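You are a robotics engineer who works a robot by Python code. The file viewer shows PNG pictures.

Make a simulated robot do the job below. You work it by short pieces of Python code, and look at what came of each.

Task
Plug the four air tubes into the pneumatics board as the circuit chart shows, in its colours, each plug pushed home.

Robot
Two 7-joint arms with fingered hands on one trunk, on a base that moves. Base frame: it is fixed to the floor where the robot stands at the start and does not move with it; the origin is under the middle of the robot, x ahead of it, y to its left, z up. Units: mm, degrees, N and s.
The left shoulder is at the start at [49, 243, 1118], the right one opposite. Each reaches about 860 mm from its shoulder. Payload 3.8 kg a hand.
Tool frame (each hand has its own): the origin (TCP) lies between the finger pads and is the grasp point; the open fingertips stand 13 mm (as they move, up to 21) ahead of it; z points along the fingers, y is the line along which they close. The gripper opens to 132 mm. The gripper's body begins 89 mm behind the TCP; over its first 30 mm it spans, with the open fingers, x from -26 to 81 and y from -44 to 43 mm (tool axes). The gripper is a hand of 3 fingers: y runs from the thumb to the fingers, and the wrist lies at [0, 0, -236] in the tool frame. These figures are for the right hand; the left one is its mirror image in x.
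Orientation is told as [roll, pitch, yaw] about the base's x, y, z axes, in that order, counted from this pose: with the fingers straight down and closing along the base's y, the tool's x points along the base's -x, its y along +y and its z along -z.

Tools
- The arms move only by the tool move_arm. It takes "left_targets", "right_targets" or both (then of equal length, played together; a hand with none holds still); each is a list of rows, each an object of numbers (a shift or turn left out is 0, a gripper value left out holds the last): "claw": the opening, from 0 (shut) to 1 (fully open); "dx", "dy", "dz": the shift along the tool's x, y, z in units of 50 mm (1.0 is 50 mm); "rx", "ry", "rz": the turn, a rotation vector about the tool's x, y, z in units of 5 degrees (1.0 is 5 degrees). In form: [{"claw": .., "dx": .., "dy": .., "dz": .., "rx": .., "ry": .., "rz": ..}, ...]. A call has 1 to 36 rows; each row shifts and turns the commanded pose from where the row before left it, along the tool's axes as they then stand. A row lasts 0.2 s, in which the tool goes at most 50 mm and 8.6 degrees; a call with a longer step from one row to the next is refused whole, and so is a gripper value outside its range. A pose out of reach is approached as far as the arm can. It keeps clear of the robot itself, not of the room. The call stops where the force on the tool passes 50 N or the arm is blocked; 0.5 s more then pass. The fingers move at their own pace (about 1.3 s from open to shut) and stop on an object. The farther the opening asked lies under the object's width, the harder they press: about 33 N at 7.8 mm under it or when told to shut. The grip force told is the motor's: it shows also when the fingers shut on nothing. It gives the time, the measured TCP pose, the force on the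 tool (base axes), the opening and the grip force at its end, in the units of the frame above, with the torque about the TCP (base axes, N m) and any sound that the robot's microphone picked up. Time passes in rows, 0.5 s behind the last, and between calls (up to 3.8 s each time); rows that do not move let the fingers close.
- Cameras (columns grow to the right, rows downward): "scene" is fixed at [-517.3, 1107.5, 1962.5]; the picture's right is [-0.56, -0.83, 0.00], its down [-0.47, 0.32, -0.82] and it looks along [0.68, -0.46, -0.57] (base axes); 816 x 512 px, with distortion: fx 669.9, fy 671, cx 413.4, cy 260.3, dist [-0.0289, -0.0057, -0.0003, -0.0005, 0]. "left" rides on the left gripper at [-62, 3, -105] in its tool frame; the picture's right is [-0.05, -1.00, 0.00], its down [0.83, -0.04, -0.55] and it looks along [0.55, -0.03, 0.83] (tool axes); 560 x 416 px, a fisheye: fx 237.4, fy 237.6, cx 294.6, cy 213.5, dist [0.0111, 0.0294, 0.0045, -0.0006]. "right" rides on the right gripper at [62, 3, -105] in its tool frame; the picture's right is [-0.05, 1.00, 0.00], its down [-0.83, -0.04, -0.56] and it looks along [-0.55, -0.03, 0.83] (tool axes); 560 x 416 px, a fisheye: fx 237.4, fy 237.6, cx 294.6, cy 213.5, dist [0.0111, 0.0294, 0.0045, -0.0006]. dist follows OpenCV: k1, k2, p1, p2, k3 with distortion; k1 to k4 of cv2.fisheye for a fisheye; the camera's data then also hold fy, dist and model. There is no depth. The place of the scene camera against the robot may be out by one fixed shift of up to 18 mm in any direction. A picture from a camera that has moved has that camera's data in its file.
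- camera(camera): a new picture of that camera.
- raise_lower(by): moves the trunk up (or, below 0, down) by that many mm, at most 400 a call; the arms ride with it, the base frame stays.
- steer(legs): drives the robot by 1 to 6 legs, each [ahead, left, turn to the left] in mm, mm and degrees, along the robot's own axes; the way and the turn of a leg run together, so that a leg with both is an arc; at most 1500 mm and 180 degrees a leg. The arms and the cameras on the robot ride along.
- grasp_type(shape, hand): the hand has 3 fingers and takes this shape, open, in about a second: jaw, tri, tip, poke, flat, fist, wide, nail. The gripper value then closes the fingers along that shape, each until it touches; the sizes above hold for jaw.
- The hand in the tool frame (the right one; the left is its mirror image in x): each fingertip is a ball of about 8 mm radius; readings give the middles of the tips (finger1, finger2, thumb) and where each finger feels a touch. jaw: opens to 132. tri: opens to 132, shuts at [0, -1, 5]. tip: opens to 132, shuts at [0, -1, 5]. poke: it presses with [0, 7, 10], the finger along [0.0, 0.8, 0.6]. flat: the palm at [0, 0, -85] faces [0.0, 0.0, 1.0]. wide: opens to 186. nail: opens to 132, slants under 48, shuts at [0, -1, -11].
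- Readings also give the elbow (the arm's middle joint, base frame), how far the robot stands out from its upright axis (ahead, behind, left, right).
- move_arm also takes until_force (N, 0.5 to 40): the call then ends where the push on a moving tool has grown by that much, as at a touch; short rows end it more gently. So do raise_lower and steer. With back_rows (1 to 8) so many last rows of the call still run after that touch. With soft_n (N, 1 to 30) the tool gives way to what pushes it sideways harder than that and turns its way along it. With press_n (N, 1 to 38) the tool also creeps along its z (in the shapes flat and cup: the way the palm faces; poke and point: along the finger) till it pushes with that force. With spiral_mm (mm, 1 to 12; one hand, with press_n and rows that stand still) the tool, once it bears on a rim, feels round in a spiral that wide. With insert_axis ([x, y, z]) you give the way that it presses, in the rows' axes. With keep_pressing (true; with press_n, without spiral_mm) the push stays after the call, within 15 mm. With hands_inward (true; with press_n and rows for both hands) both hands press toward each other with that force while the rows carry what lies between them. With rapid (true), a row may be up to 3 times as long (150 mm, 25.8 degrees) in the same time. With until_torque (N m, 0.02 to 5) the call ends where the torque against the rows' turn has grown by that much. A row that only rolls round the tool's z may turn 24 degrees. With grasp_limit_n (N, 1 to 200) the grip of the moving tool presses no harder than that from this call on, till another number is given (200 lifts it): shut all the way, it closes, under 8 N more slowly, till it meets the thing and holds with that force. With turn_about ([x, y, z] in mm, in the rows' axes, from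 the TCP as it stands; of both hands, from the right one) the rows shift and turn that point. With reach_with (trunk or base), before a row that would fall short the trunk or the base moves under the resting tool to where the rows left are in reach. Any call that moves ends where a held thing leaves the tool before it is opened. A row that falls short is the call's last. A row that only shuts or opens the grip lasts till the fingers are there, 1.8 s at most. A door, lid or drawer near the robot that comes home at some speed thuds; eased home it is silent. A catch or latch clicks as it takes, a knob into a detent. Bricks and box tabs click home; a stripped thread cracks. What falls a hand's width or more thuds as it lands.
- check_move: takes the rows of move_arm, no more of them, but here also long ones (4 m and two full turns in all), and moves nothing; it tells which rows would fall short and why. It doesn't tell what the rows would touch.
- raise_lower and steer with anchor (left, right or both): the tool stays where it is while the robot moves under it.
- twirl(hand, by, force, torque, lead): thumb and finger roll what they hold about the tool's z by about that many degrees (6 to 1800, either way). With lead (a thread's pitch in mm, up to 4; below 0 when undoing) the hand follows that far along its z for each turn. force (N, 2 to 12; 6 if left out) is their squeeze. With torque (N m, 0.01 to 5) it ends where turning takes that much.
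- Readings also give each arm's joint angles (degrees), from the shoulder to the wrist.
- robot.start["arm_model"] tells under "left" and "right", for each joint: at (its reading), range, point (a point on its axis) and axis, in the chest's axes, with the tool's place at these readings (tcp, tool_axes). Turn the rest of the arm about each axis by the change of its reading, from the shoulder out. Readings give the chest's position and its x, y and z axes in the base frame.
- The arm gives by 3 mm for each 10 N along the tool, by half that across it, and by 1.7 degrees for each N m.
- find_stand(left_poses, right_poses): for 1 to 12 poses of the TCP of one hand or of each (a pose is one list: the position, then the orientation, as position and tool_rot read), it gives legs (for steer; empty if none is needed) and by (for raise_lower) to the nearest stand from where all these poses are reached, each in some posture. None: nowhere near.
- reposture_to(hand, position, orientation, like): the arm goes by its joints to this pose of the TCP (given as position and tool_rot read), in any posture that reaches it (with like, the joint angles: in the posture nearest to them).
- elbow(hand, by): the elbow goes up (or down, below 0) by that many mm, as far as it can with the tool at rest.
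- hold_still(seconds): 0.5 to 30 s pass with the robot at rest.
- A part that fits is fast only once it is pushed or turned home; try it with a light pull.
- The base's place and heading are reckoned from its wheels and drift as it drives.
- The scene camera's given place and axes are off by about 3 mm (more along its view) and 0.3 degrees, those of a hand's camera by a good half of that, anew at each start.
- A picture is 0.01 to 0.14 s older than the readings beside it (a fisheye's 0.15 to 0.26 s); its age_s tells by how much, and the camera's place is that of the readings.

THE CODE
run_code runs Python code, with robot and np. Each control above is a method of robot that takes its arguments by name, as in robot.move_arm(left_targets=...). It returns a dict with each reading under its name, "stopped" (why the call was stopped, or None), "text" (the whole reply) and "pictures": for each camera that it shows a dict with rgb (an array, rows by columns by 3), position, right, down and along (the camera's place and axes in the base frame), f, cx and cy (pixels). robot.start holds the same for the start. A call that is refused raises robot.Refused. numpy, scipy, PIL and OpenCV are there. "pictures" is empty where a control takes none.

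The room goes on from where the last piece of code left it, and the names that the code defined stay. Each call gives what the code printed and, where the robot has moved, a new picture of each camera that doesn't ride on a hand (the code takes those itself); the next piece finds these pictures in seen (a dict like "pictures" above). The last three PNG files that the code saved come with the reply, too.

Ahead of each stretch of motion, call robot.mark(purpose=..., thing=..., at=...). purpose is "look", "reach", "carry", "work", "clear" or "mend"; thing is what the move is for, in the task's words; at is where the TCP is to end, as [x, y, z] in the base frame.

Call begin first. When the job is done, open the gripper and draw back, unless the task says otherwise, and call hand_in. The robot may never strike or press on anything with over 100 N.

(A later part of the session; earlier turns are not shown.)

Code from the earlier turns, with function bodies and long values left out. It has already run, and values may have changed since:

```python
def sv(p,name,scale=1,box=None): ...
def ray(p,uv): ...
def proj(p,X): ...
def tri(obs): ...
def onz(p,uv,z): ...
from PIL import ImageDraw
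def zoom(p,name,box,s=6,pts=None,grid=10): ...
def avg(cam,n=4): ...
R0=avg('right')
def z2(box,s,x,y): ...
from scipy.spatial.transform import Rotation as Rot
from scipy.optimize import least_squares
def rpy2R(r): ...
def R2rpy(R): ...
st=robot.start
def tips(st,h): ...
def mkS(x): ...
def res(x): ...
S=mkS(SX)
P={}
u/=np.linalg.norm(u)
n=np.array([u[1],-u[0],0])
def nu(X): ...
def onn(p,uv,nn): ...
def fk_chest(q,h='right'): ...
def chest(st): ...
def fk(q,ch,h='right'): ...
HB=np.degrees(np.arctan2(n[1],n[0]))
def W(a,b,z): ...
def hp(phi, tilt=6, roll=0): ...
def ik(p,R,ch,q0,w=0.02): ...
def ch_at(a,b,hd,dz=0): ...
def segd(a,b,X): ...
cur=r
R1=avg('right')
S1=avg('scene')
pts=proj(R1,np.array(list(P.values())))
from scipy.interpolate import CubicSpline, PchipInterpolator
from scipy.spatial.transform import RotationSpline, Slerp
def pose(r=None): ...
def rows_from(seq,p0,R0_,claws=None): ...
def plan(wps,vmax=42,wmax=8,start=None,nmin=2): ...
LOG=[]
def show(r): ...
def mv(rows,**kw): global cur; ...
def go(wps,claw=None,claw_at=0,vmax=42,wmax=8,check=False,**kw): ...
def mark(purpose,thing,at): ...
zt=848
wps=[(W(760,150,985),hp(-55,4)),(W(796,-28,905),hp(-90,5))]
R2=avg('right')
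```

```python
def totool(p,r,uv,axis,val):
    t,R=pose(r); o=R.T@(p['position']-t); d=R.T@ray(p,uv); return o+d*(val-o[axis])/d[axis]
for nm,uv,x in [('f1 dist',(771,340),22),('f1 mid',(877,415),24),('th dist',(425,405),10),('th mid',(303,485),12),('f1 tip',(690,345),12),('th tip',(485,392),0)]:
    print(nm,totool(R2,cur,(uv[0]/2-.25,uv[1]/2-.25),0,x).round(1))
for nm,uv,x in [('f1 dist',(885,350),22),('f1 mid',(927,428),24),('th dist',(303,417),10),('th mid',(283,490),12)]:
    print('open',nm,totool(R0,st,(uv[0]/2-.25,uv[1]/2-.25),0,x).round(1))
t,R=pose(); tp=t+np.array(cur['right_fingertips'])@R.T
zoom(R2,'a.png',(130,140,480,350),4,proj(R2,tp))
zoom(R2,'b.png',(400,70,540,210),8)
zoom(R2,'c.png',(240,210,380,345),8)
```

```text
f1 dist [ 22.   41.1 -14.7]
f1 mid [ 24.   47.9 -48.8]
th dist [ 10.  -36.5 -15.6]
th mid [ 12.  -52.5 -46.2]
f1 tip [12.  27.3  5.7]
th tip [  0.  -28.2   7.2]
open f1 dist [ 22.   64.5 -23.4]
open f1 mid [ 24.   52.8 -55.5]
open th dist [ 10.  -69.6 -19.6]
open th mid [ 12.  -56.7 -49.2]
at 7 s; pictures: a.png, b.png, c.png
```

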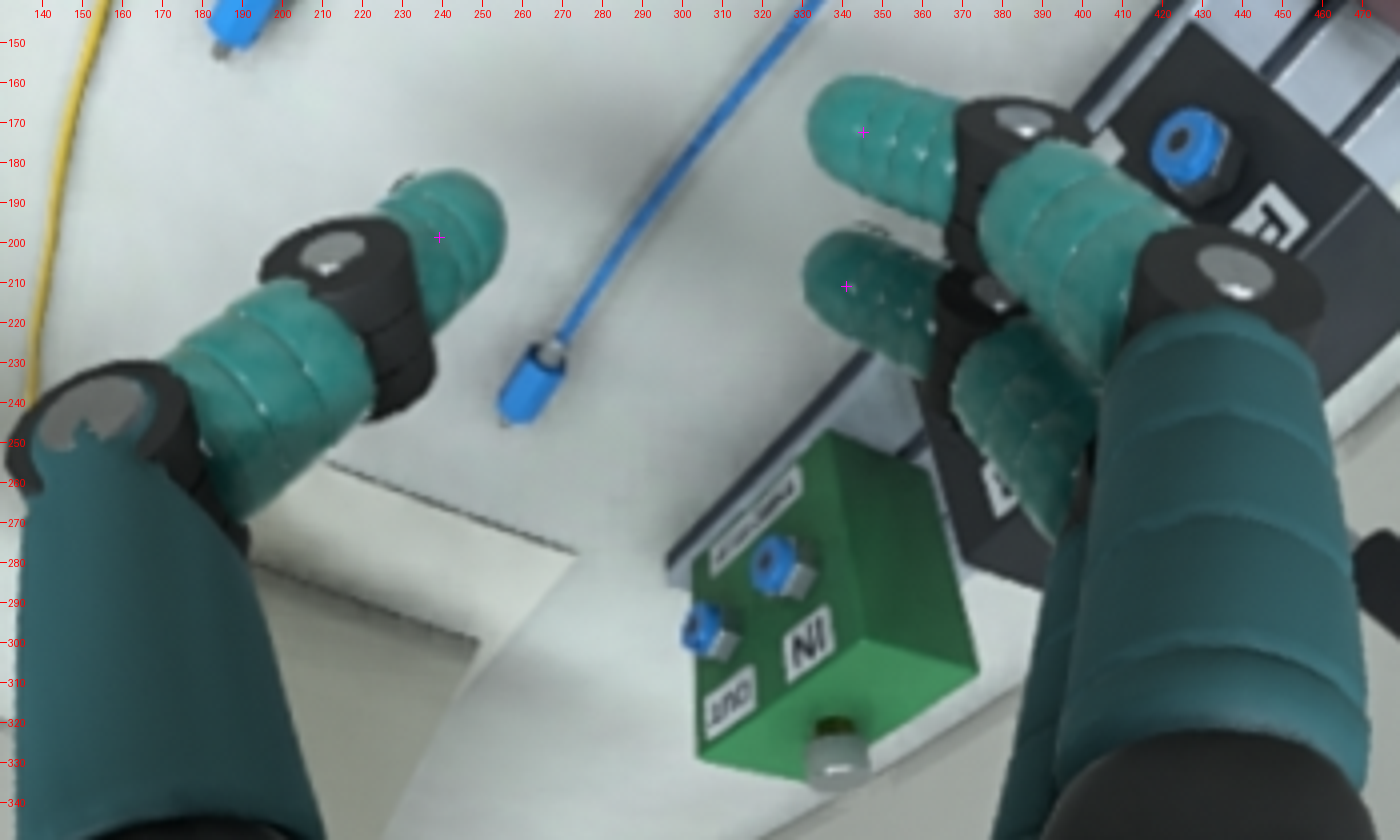

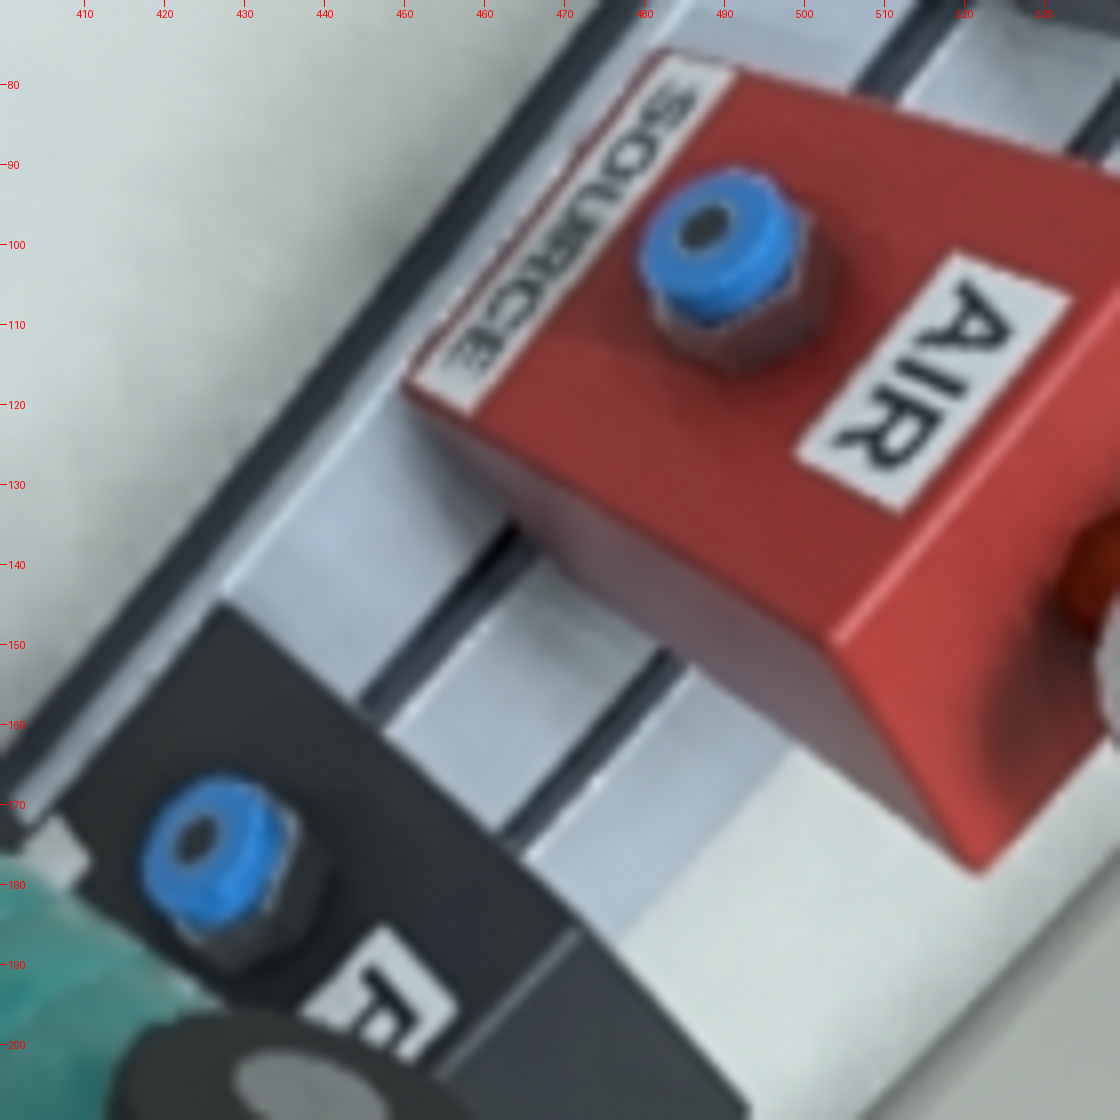

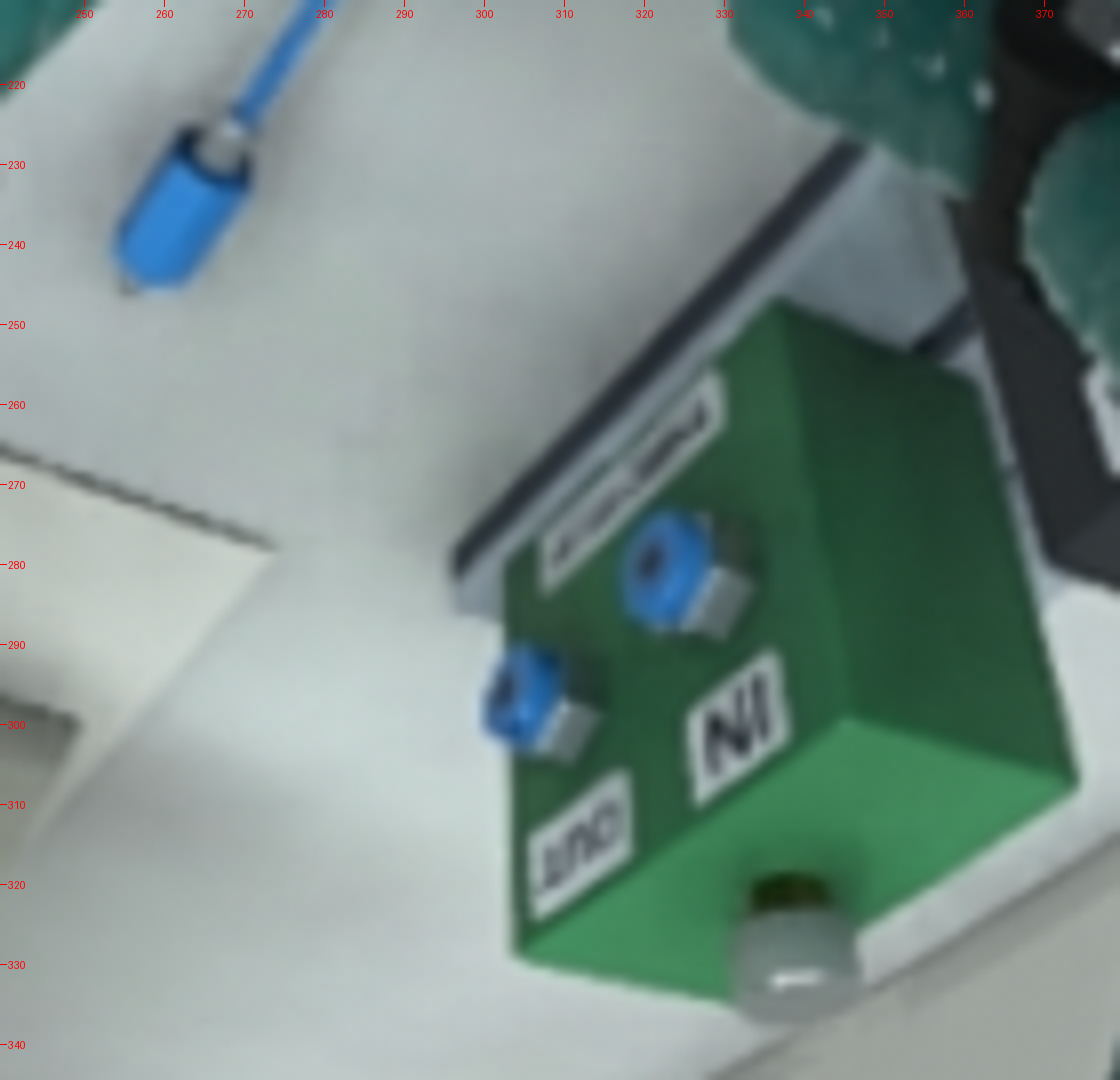

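```python
OBS={}
def add(k,p,uv): OBS.setdefault(k,[]).append((p,np.array(uv,float)))
add('AIR',R1,z2((170,160),8,178,808)); add('AIR',R2,z2((400,70),8,705,227))
add('REAR',R1,z2((170,160),8,597,811)); add('FRONT',R1,z2((170,160),8,1140,802))
add('P',R2,z2((400,70),8,195,845)); add('IN',R2,z2((240,210),8,652,564)); add('OUT',R2,z2((240,210),8,502,692))
X,e=tri(OBS['AIR']); print('AIR',nu(X),e)
for k in OBS:
    for p,uv in OBS[k]: print(k,nu(onz(p,uv,X[2])))
for nm,a,b in [('red TL',((170,160),8,268,968),((400,70),8,835,640)),('red backTL',((170,160),8,328,1104),((400,70),8,978,877))]:
    if nm=='red TL': continue
X,e=tri([(R1,z2((60,60),4,110,617)),(R2,z2((240,210),8,182,207))]); print('b1R',nu(X),e)
X,e=tri([(R1,z2((60,60),4,120,392)),(R2,(192.7,139.3))]); print('b2R',nu(X),e)
X,e=tri([(R1,z2((60,60),4,165,882)),(R2,z2((240,210),8,845,718))]); print('thrTL',nu(X),e)
print(nu(onz(R2,z2((240,210),8,182,207),848)))
go([(W(796,-30,903),hp(-90,5))],None)
R3=avg('right'); sv(R3,'r.png',2)
```

```text
AIR [878.3 238.5 900.8] [[0.0, 0.1], [-0.3, -0.2]]
AIR [878.  238.6 900.8]
AIR [878.7 238.6 900.8]
REAR [878.6 339.2 900.8]
FRONT [880.6 456.1 900.8]
P [877.2 148.1 900.8]
IN [874.1 -19.7 900.8]
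OUT [872.2 -61.5 900.8]
b1R [794.5 -30.5 852.4] [[0.6, 0.3], [-1.2, 0.2]]
b2R [674.1  49.5 846.5] [[0.9, 0.4], [-1.7, 0.6]]
thrTL [930.4 -34.3 911.8] [[-0.7, -3.8], [5.3, 4.0]]
[796.9 -33.5 848. ]
t 8.3 stopped None | nuz [794.8 -27.9 902.9] rpy [  0.   -4.6 -90.2] F [-0.5  0.3  0.2] M [-0.01  0.   -0.01] open 38.5 grip 0.0
  tips [[11.7, 27.7, 6.0], [-12.0, 26.6, 5.7], [0.0, -29.1, 4.0]] q [93.3, 86.8, -76.4, 91.7, 94.5, -83.4, 26.9] elbow [ 516.2 -111.  1180.2]
  >> right joints allow a turn about the tool's z of: [140.0, -200.0]
at 8 s; pictures: scene, r.png
```

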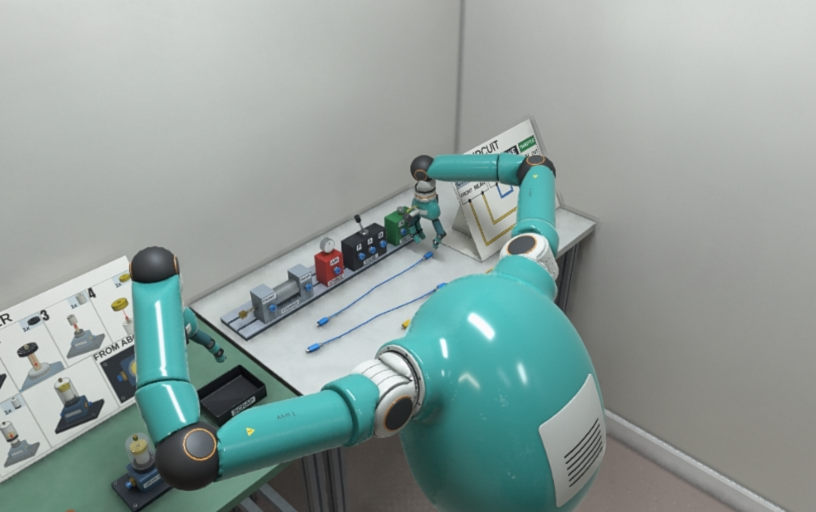

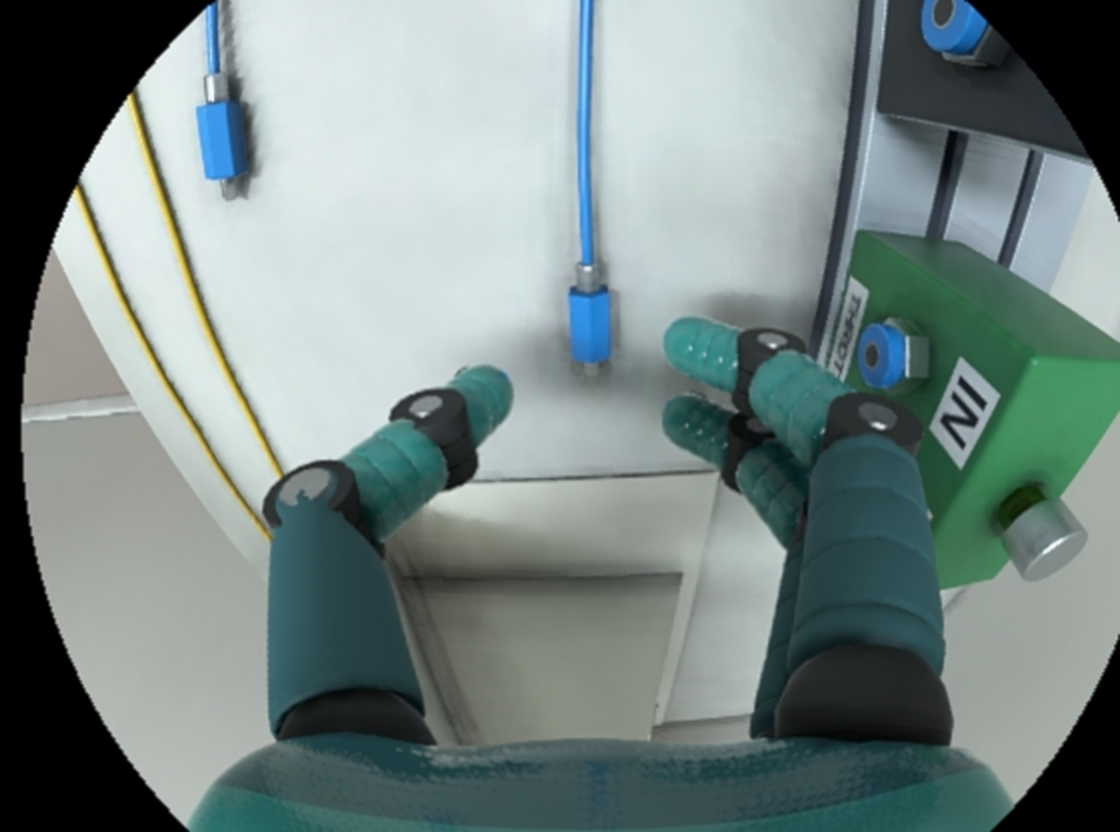

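```python
zoom(R3,'a.png',(265,120,325,200),12,grid=5)
zoom(R3,'b.png',(400,105,560,250),7)
zoom(R3,'c.png',(80,20,140,110),11,grid=5)
```

```text
at 8 s; pictures: a.png, b.png, c.png
```

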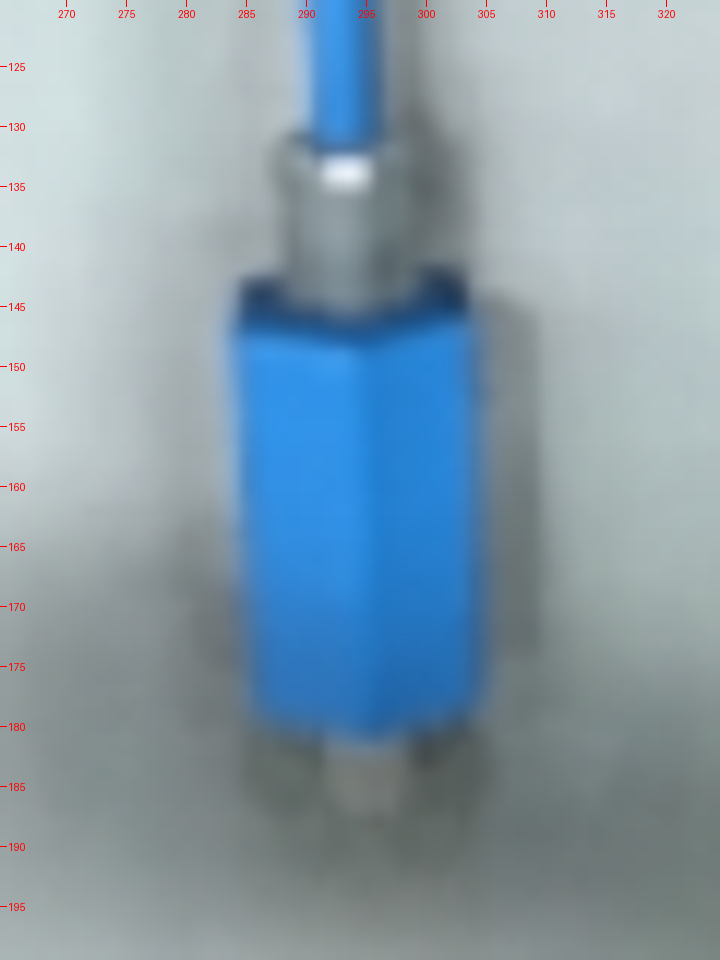

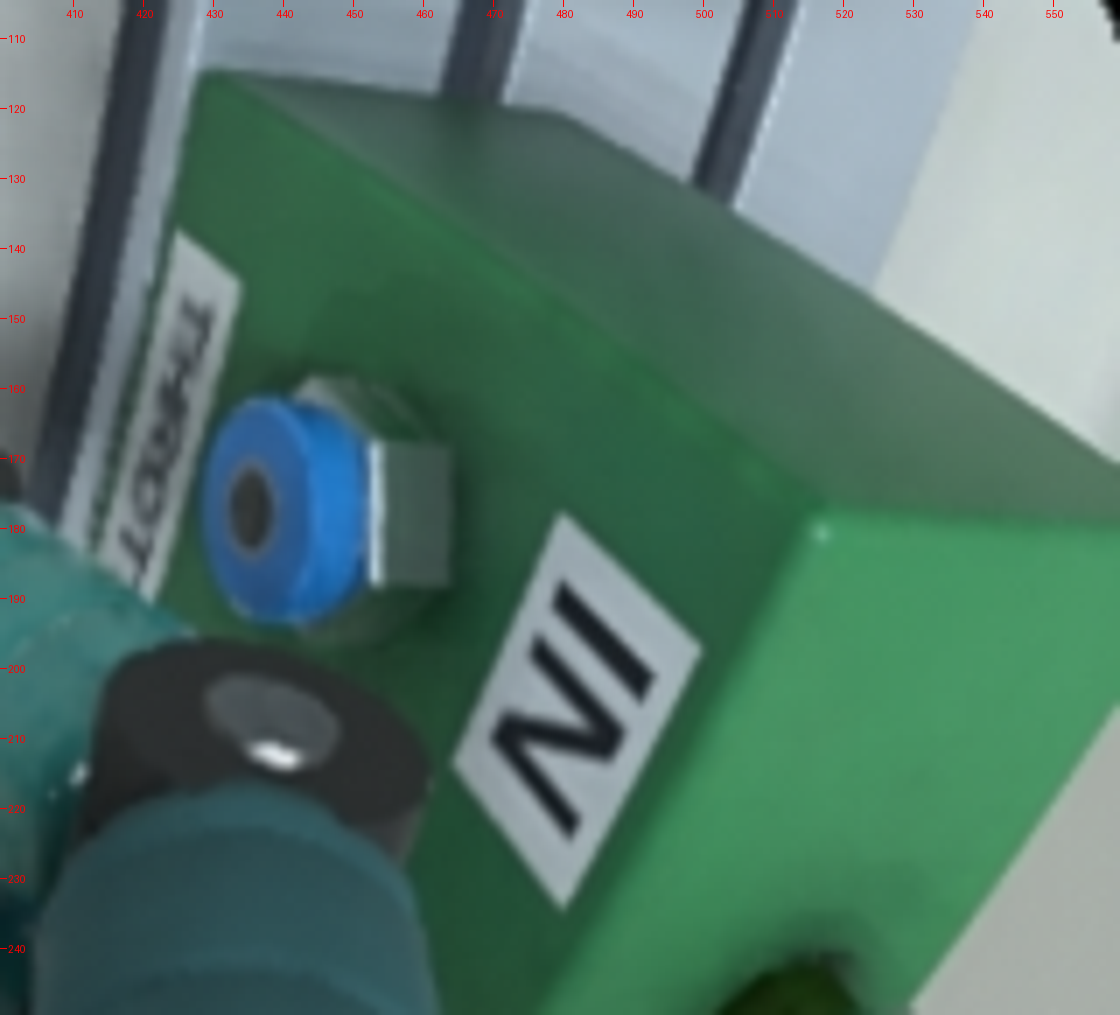

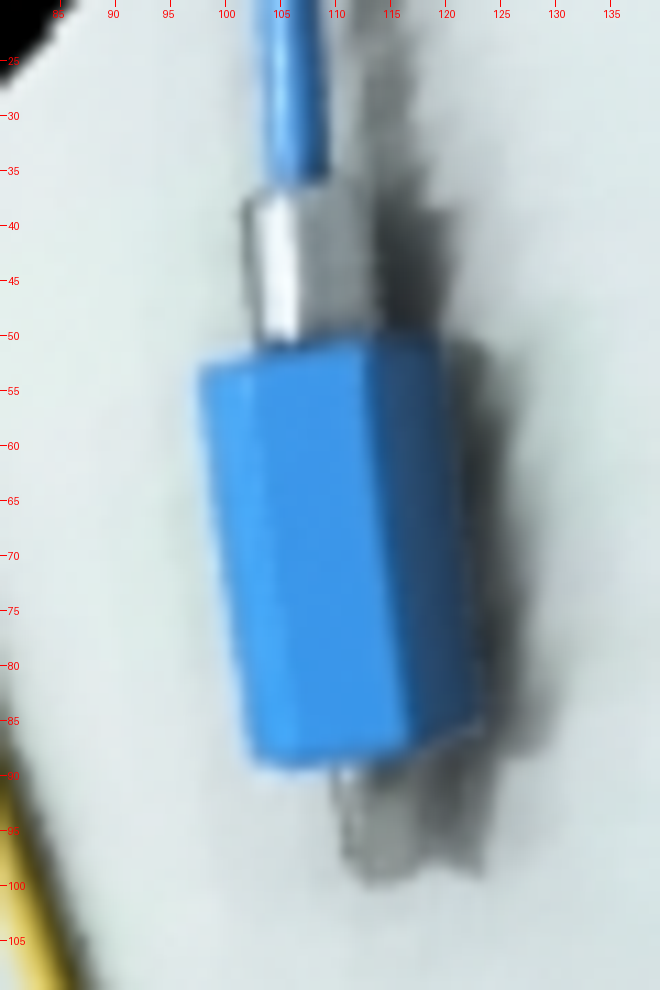

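```python
from scipy.spatial import ConvexHull
def plugframe(phi,pitch=0,roll=0):
    return Rot.from_euler('z',HB+phi,degrees=True).as_matrix()@Rot.from_euler('y',-pitch,degrees=True).as_matrix()@Rot.from_euler('x',roll,degrees=True).as_matrix()
def hexpts(c,Rp,L=27,af=14.5):
    a=np.radians(np.arange(6)*60); r=af/np.sqrt(3)
    v=np.array([[x,r*np.sin(t),r*np.cos(t)] for x in(-L/2,L/2) for t in a]); return c+v@Rp.T
def cylpts(c,Rp,x0,x1,r):
    a=np.radians(np.arange(12)*30); return c+np.array([[x,r*np.sin(t),r*np.cos(t)] for x in(x0,x1) for t in a])@Rp.T
def sdf(poly,G):
    h=ConvexHull(poly); return (G@h.equations[:,:2].T+h.equations[:,2]).max(1)
def cmask(rgb,col):
    f=rgb.astype(float)
    if col=='blue': m=(f[...,2]-f[...,0])/(f[...,2]+f[...,0]+20); return np.clip((m-0.04)/0.36,0,1)
    m=(0.5*(f[...,0]+f[...,1])-f[...,2])/(0.5*(f[...,0]+f[...,1])+f[...,2]+20); return np.clip((m-0.03)/0.42,0,1)
def fitplug(pics,x0,col,free,excl=None,L=27,af=14.5):
    # x: n,u,z,phi,pitch,roll,L,af
    x=np.array(list(x0)+[0,0,L,af][len(x0)-4:],float)
    for it in range(3):
        data=[]
        for p in pics:
            c=W(*x[:3]); Rp=plugframe(*x[3:6]); uv=proj(p,hexpts(c,Rp,x[6],x[7])); mg=[10,5,4][it]
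            lo=np.maximum(np.floor(uv.min(0)-mg),0).astype(int); hi=np.minimum(np.ceil(uv.max(0)+mg),[p['rgb'].shape[1]-1,p['rgb'].shape[0]-1]).astype(int)
            gu,gv=np.meshgrid(np.arange(lo[0],hi[0]+1),np.arange(lo[1],hi[1]+1)); G=np.c_[gu.ravel(),gv.ravel()].astype(float)
            m=cmask(p['rgb'],col)[gv.ravel(),gu.ravel()]
            k=(sdf(proj(p,cylpts(c,Rp,-x[6]/2-25,-x[6]/2,4.2)),G)>1.0)&(sdf(uv,G)<mg)
            if excl is not None: k&=excl(p,G)
            data.append((p,G[k],m[k]))
        def f(y):
            z=x.copy(); z[free]=y; H=hexpts(W(*z[:3]),plugframe(*z[3:6]),z[6],z[7])
            return np.concatenate([1/(1+np.exp(np.clip(sdf(proj(p,H),G)/[1.5,0.6,0.5][it],-30,30)))-m for p,G,m in data])
        o=least_squares(f,x[free],diff_step=None,x_scale=1.0); x[free]=o.x
    return x,np.sqrt(np.mean(o.fun**2))
def drawplug(p,x,name,s=10,mg=22):
    c=W(*x[:3]); Rp=plugframe(*x[3:6]); uv=proj(p,hexpts(c,Rp,x[6],x[7])); lo=(uv.min(0)-mg).astype(int); hi=(uv.max(0)+mg).astype(int)
    box=(lo[0],lo[1],hi[0],hi[1]); im=zoom(p,None,box,s,proj(p,[c+Rp[:,0]*(x[6]/2+9)]),grid=10); d=ImageDraw.Draw(im); q=(uv-lo+.5)*s
    for i in range(6):
        for a,b in((i,(i+1)%6),(6+i,6+(i+1)%6),(i,i+6)): d.line([*q[a],*q[b]],fill=(255,0,0))
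    im.save(name)
xa,e=fitplug([R2,R3],(796,-33,848,-90),'blue',[0,1,2,3,6,7]); print(xa.round(2),e)
xb,e=fitplug([R2,R3],(673,50,848,-98),'blue',[0,1,2,3,6,7]); print(xb.round(2),e)
drawplug(R3,xa,'a.png'); drawplug(R2,xa,'b.png'); drawplug(R3,xb,'c.png')
add('IN',R3,z2((400,105),7,252,509)); X,e=tri(OBS['IN']); print(nu(X),e)
print('TL',*[(nu(X),e) for X,e in [tri([(R3,z2((400,105),7,820,512)),(R2,z2((240,210),8,845,718))])]])
print('BL',*[(nu(X),e) for X,e in [tri([(R3,z2((400,105),7,202,72)),(R2,z2((240,210),8,778,296))])]])
print('chart corner',*[(nu(X),e) for X,e in [tri([(R3,(359,234.5)),(R2,z2((240,210),8,280,548))])]])
```

```text
[796.79 -33.29 849.69 -91.16   0.     0.    23.68  14.26] 0.06411918538885844
[ 676.14   53.6   851.78 -101.      0.      0.     25.14   13.43] 0.06895736596087426
[872.4 -17.1 903.2] [[0.2, 0.1], [-0.5, -0.1]]
TL (array([884.8,   5.9, 940.9]), [[-1.3, -1.0], [0.2, 0.5]])
BL (array([886.7,   5. , 858.9]), [[-0.3, -0.0], [0.1, 0.1]])
chart corner (array([ 854.4, -116.8,  840.8]), [[-0.1, 0.1], [0.1, -0.0]])
at 8 s; pictures: a.png, b.png, c.png
```

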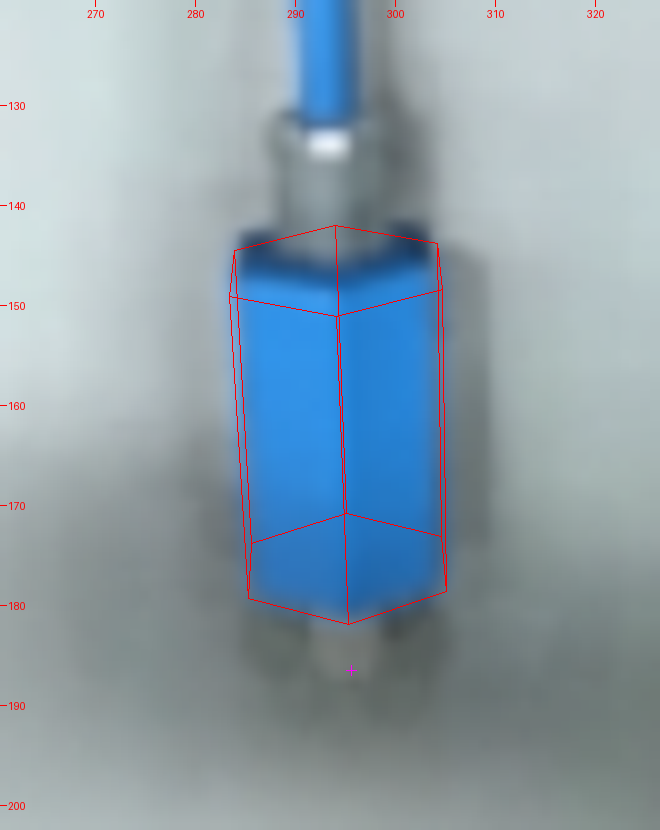

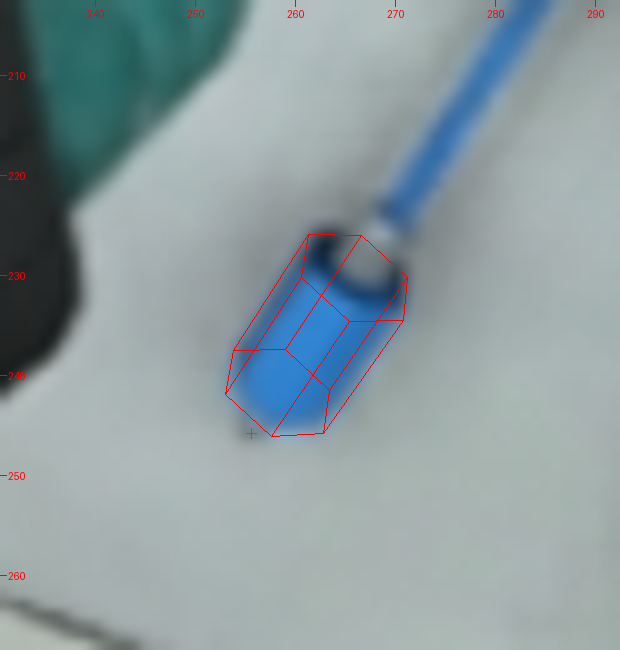

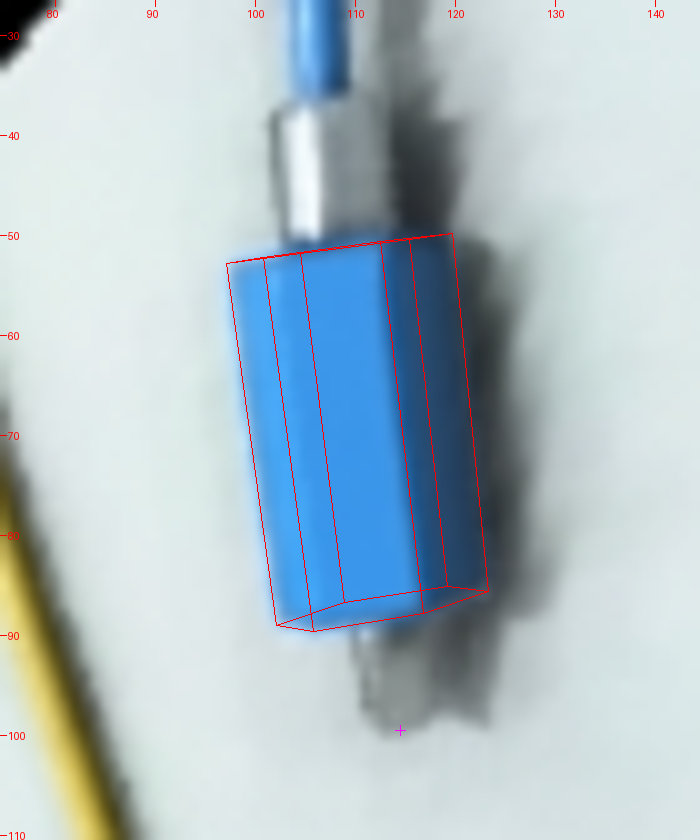

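```python
xa,e=fitplug([R3],(796,-33,849,-91),'blue',[0,1,3,6,7]); print(xa.round(2),e)
TILT=2; BACK=3.8
def grasp_pose(x,ztip):
    R=hp(x[3],TILT); f=plugframe(x[3])[:,0]
    c=W(x[0],x[1],ztip)-f*BACK
    return c-R@np.array([0,-1,5.5]),R
gp,gR=grasp_pose(xa,849+6); print(nu(gp))
go([(gp,gR)],0.23,vmax=20)
R4=avg('right'); sv(R4,'r.png',2)
xa,e=fitplug([R4],(796,-33,849,-91),'blue',[0,1,3,6,7]); print(xa.round(2),e)
xa2,e=fitplug([R3,R4],(796,-33,849,-91),'blue',[0,1,2,3,6,7]); print(xa2.round(2),e)
drawplug(R4,xa,'a.png',8)
```

```text
[796.77 -33.61 849.   -91.2    0.     0.    23.88  14.5 ] 0.046610459706423184
[797.9 -29.6 860.5]
t 9.4 stopped None | nuz [798.9 -29.9 861. ] rpy [  0.   -2.3 -91.1] F [ 0.4 -0.2  0.2] M [ 0.   -0.03 -0.02] open 30.9 grip 0.0
  tips [[12.0, 23.1, 5.0], [-11.4, 22.7, 5.2], [0.5, -24.0, 3.7]] q [91.7, 85.8, -80.1, 89.5, 96.2, -76.9, 25.5] elbow [ 523.9 -112.6 1165. ]
  >> right joints allow a turn about the tool's z of: [140.0, -190.0]
[797.13 -30.16 849.   -90.86   0.     0.    22.83  14.28] 0.06148555530347213
[795.83 -44.63 824.81 -90.8    0.     0.    27.83  17.14] 0.09939877668505978
at 9 s; pictures: scene, r.png, a.png
```

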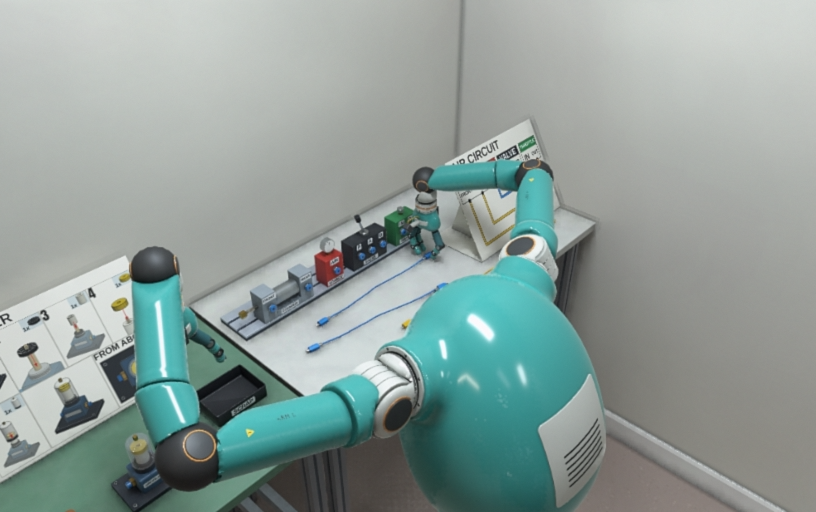

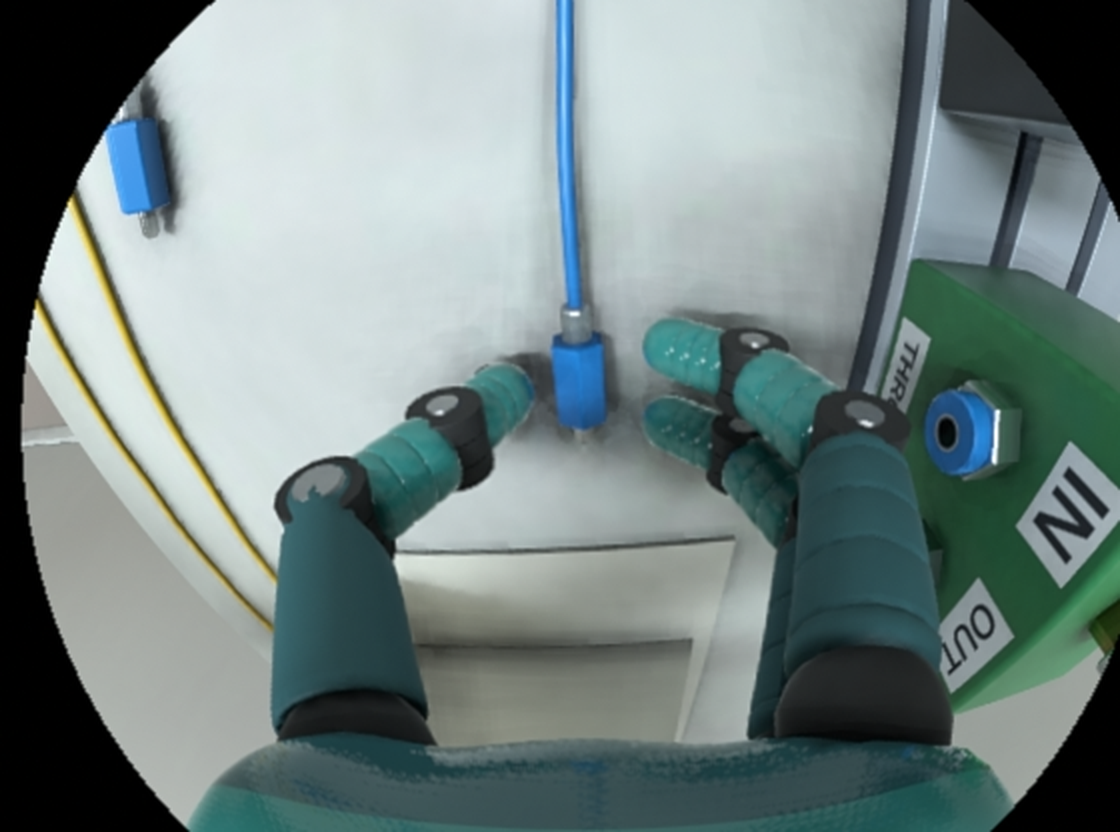

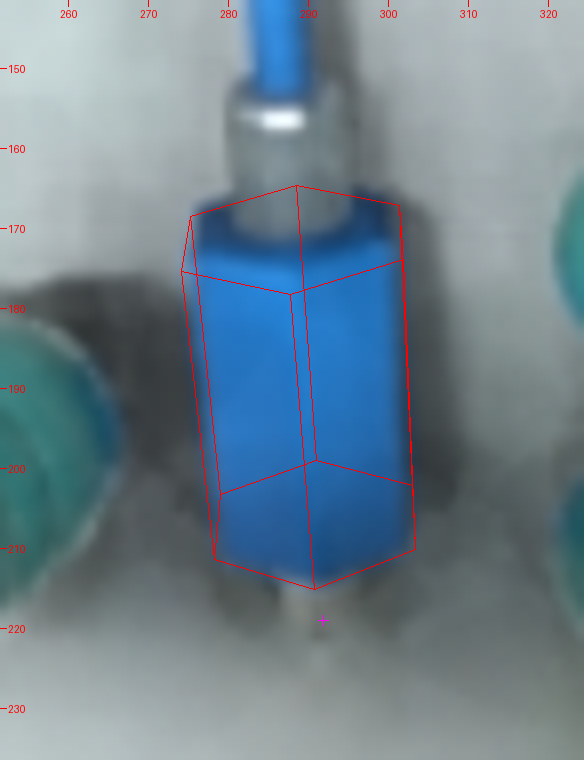

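```python
zoom(R4,'a.png',(440,120,560,290),7)
zoom(R4,'b.png',(340,250,390,300),12,grid=5)
zoom(R3,'c.png',(335,215,385,265),12,grid=5)
for p in (R2,R3,R4): print(nu(p['position']),p['along'],p['right'],p['age_s'])
q=robot.camera(camera='right')['pictures']['right']; print(nu(q['position']),q['along'],np.abs(q['rgb'].astype(float)-R4['rgb']).mean())
xa,e=fitplug([q],(796,-33,849,-91),'blue',[0,1,3,6,7]); print(xa.round(2),e)
for r in LOG:
    p,R=pose(r); pp,RR,_=fk(r['right_joint angles'],chest(r)); print(nu(pp-p),np.degrees(Rot.from_matrix(RR@R.T).as_rotvec()).round(2))
for r,p in zip(LOG,(R2,R3,R4)):
    t,R=pose(r); print(R.T@(p['position']-t),R.T@p['along'])
```

```text
[ 732.1  169.6 1073.8] [ 0.4139 -0.4461 -0.7935] [7.334e-01 6.798e-01 4.000e-04] 0.2
[ 800.    41.4 1002.2] [ 0.1192 -0.6121 -0.7818] [0.9827 0.1849 0.005 ] 0.189
[804.4  35.9 962.6] [ 0.1008 -0.5798 -0.8085] [0.9856 0.1692 0.0016] 0.21
[804.4  35.9 962.6] [ 0.1008 -0.5798 -0.8085] 4.5858101533882785
[797.14 -30.16 849.   -90.84   0.     0.    22.84  14.29] 0.06265673873518601
[-1.5  1.   0.4] [ 0.1   0.14 -0.03]
[ 1.9 -1.1 -1.3] [-0.22 -0.13 -0.06]
[ 0.8 -1.2  0.3] [ 0.04 -0.    0.05]
[  61.64198302    3.86477472 -105.65135799] [-0.55241068 -0.02728854  0.8331017 ]
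[  61.07310073    5.02687934 -104.53471601] [-0.5582601  -0.02807274  0.82924295]
[  61.76078035    4.18841327 -104.16248463] [-0.55485536 -0.02913295  0.83143715]
at 9 s; pictures: a.png, b.png, c.png
```

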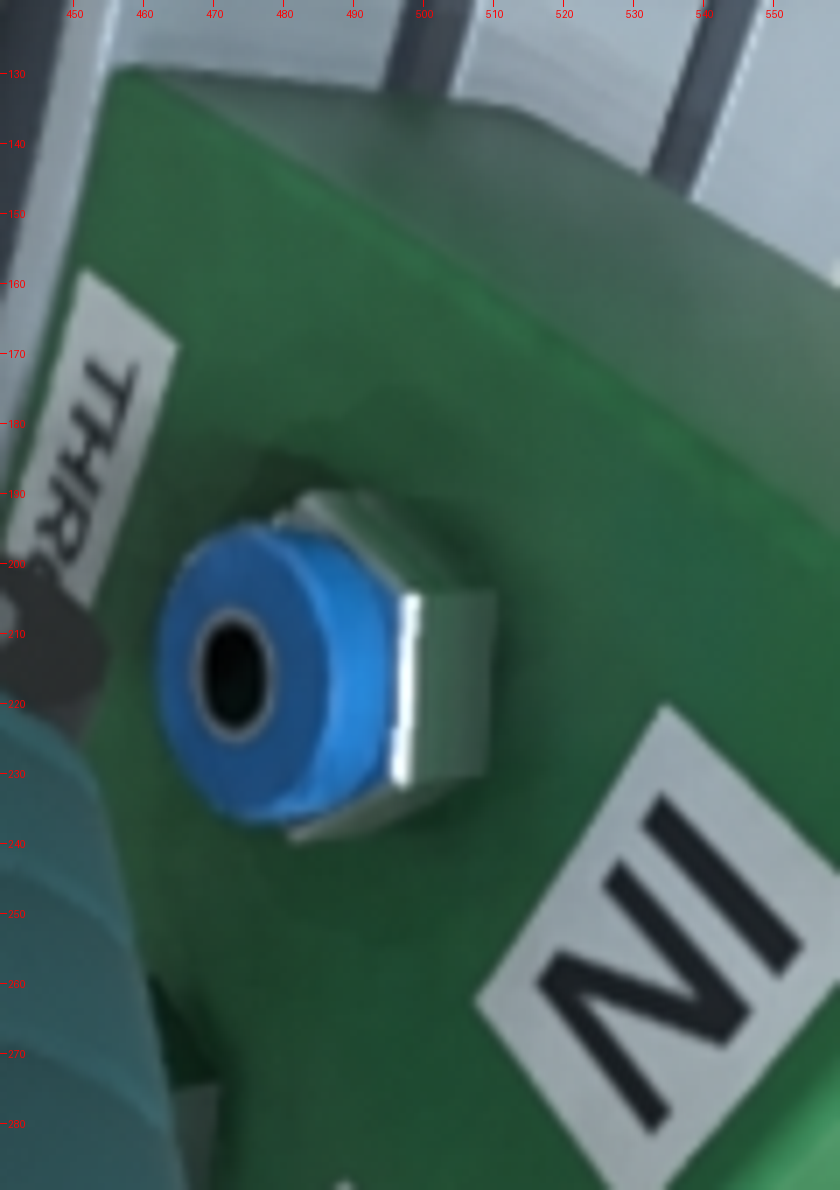

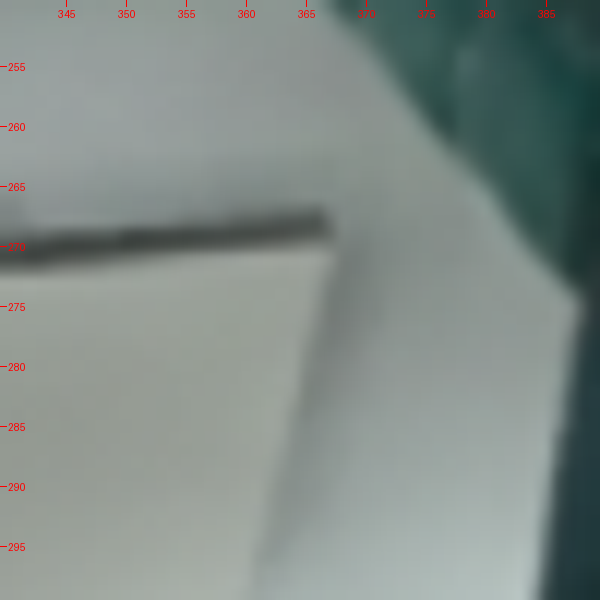

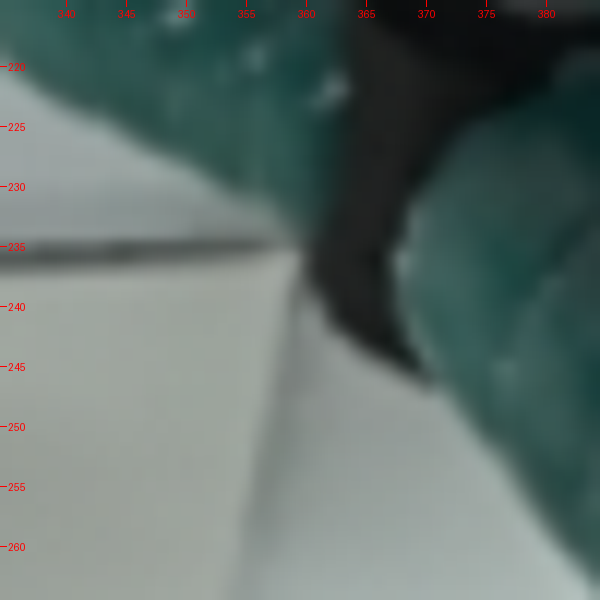

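```python
b3=(400,105); b4=(440,120); b2=(240,210)
F={'hole':[(R2,z2(b2,8,652,564)),(R3,z2(b3,7,252,509)),(R4,z2(b4,7,233,676))],
'BL':[(R2,z2(b2,8,778,296)),(R3,z2(b3,7,202,70)),(R4,z2(b4,7,112,66))],
'cc':[(R2,z2(b2,8,280,549)),(R3,(359.7,235.7)),(R4,(367.3,270.3))],
'l1':[(R2,z2(b2,8,777,650)),(R3,z2(b3,7,563,511)),(R4,z2(b4,7,666,702))],
'l2':[(R2,z2(b2,8,686,730)),(R3,z2(b3,7,453,763)),(R4,z2(b4,7,475,1000))],
't1':[(R2,z2(b2,8,717,370)),(R3,z2(b3,7,178,229)),(R4,z2(b4,7,85,267))],
't2':[(R2,z2(b2,8,724,420)),(R3,z2(b3,7,242,282)),(R4,z2(b4,7,179,346))]}
for k,o in F.items():
    X,e=tri(o); print(k,nu(X),e)
for z in (845,847,849,851):
    for p in (R2,R3,R4):
        x,e=fitplug([p],(796,-32,z,-91),'blue',[0,1,3,6,7]); print(x.round(1),round(e,3))
```

```text
hole [873.5 -17.8 900.8] [[0.5, -0.9], [-1.1, -1.2], [1.5, 4.7]]
BL [885.3   6.1 859.4] [[-0.1, -0.5], [-1.4, -1.3], [2.7, 2.7]]
cc [ 858.  -126.3  832.3] [[-0.1, -0.6], [-0.2, -0.3], [0.9, 1.3]]
l1 [887.   -7.2 918.9] [[0.7, -1.1], [-1.7, -1.2], [2.0, 5.8]]
l2 [887.8 -30.7 918.1] [[1.1, -1.8], [-1.1, -0.3], [0.9, 6.5]]
t1 [882.   -7.6 865.7] [[-0.0, -0.6], [-1.4, -1.6], [2.6, 3.4]]
t2 [883.8  -8.9 875.4] [[0.4, -0.3], [-1.7, -1.5], [1.7, 3.2]]
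[798.2 -37.7 845.  -92.1   0.    0.   23.5  13.5] 0.037
[796.7 -35.5 845.  -91.1   0.    0.   24.7  14.9] 0.047
[796.9 -32.5 845.  -90.9   0.    0.   23.7  14.8] 0.061
[797.6 -35.9 847.  -92.1   0.    0.   23.3  13.4] 0.037
[796.7 -34.6 847.  -91.2   0.    0.   24.2  14.7] 0.047
[797.  -31.3 847.  -90.9   0.    0.   23.3  14.5] 0.061
[797.  -34.1 849.  -92.1   0.    0.   23.1  13.3] 0.037
[796.8 -33.6 849.  -91.2   0.    0.   23.9  14.5] 0.047
[797.1 -30.2 849.  -90.9   0.    0.   22.8  14.3] 0.061
[796.5 -32.3 851.  -92.1   0.    0.   22.9  13.2] 0.037
[796.8 -32.6 851.  -91.2   0.    0.   23.6  14.3] 0.047
[797.3 -29.  851.  -90.9   0.    0.   22.4  14. ] 0.061
at 9 s; pictures: none, as the robot has not moved
```

```python
def relrows(steps):
    _,R=pose(); out=[]
    for s in steps:
        d=R.T@W(*s[:3])/50; out.append(dict(dx=float(d[0]),dy=float(d[1]),dz=float(d[2])))
    return out
r=mv(relrows([(-1.0,3.0,-2)]+[(0,0,-1)]*10+[(0,0,0.8)]),until_force=2.5,back_rows=1)
R5=avg('right'); sv(R5,'r.png',2); zoom(R5,'a.png',(225,130,375,250),8)
```

```text
t 12.1 stopped None | nuz [795.8 -29.3 856.4] rpy [  0.1  -2.4 -91.1] F [-0.7 -1.  -0.8] M [-0.02  0.04  0.01] open 30.6 grip 0.1
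  tips [[12.0, 23.1, 5.0], [-11.4, 22.7, 5.2], [0.5, -24.0, 3.7]] q [91.0, 85.9, -80.0, 90.4, 95.7, -76.3, 26.3] elbow [ 523.2 -112.7 1161.5]
  >> right joints allow a turn about the tool's z of: [140.0, -190.0]
  >> a touch in row 9; it went on from row 12
at 12 s; pictures: scene, r.png, a.png
```

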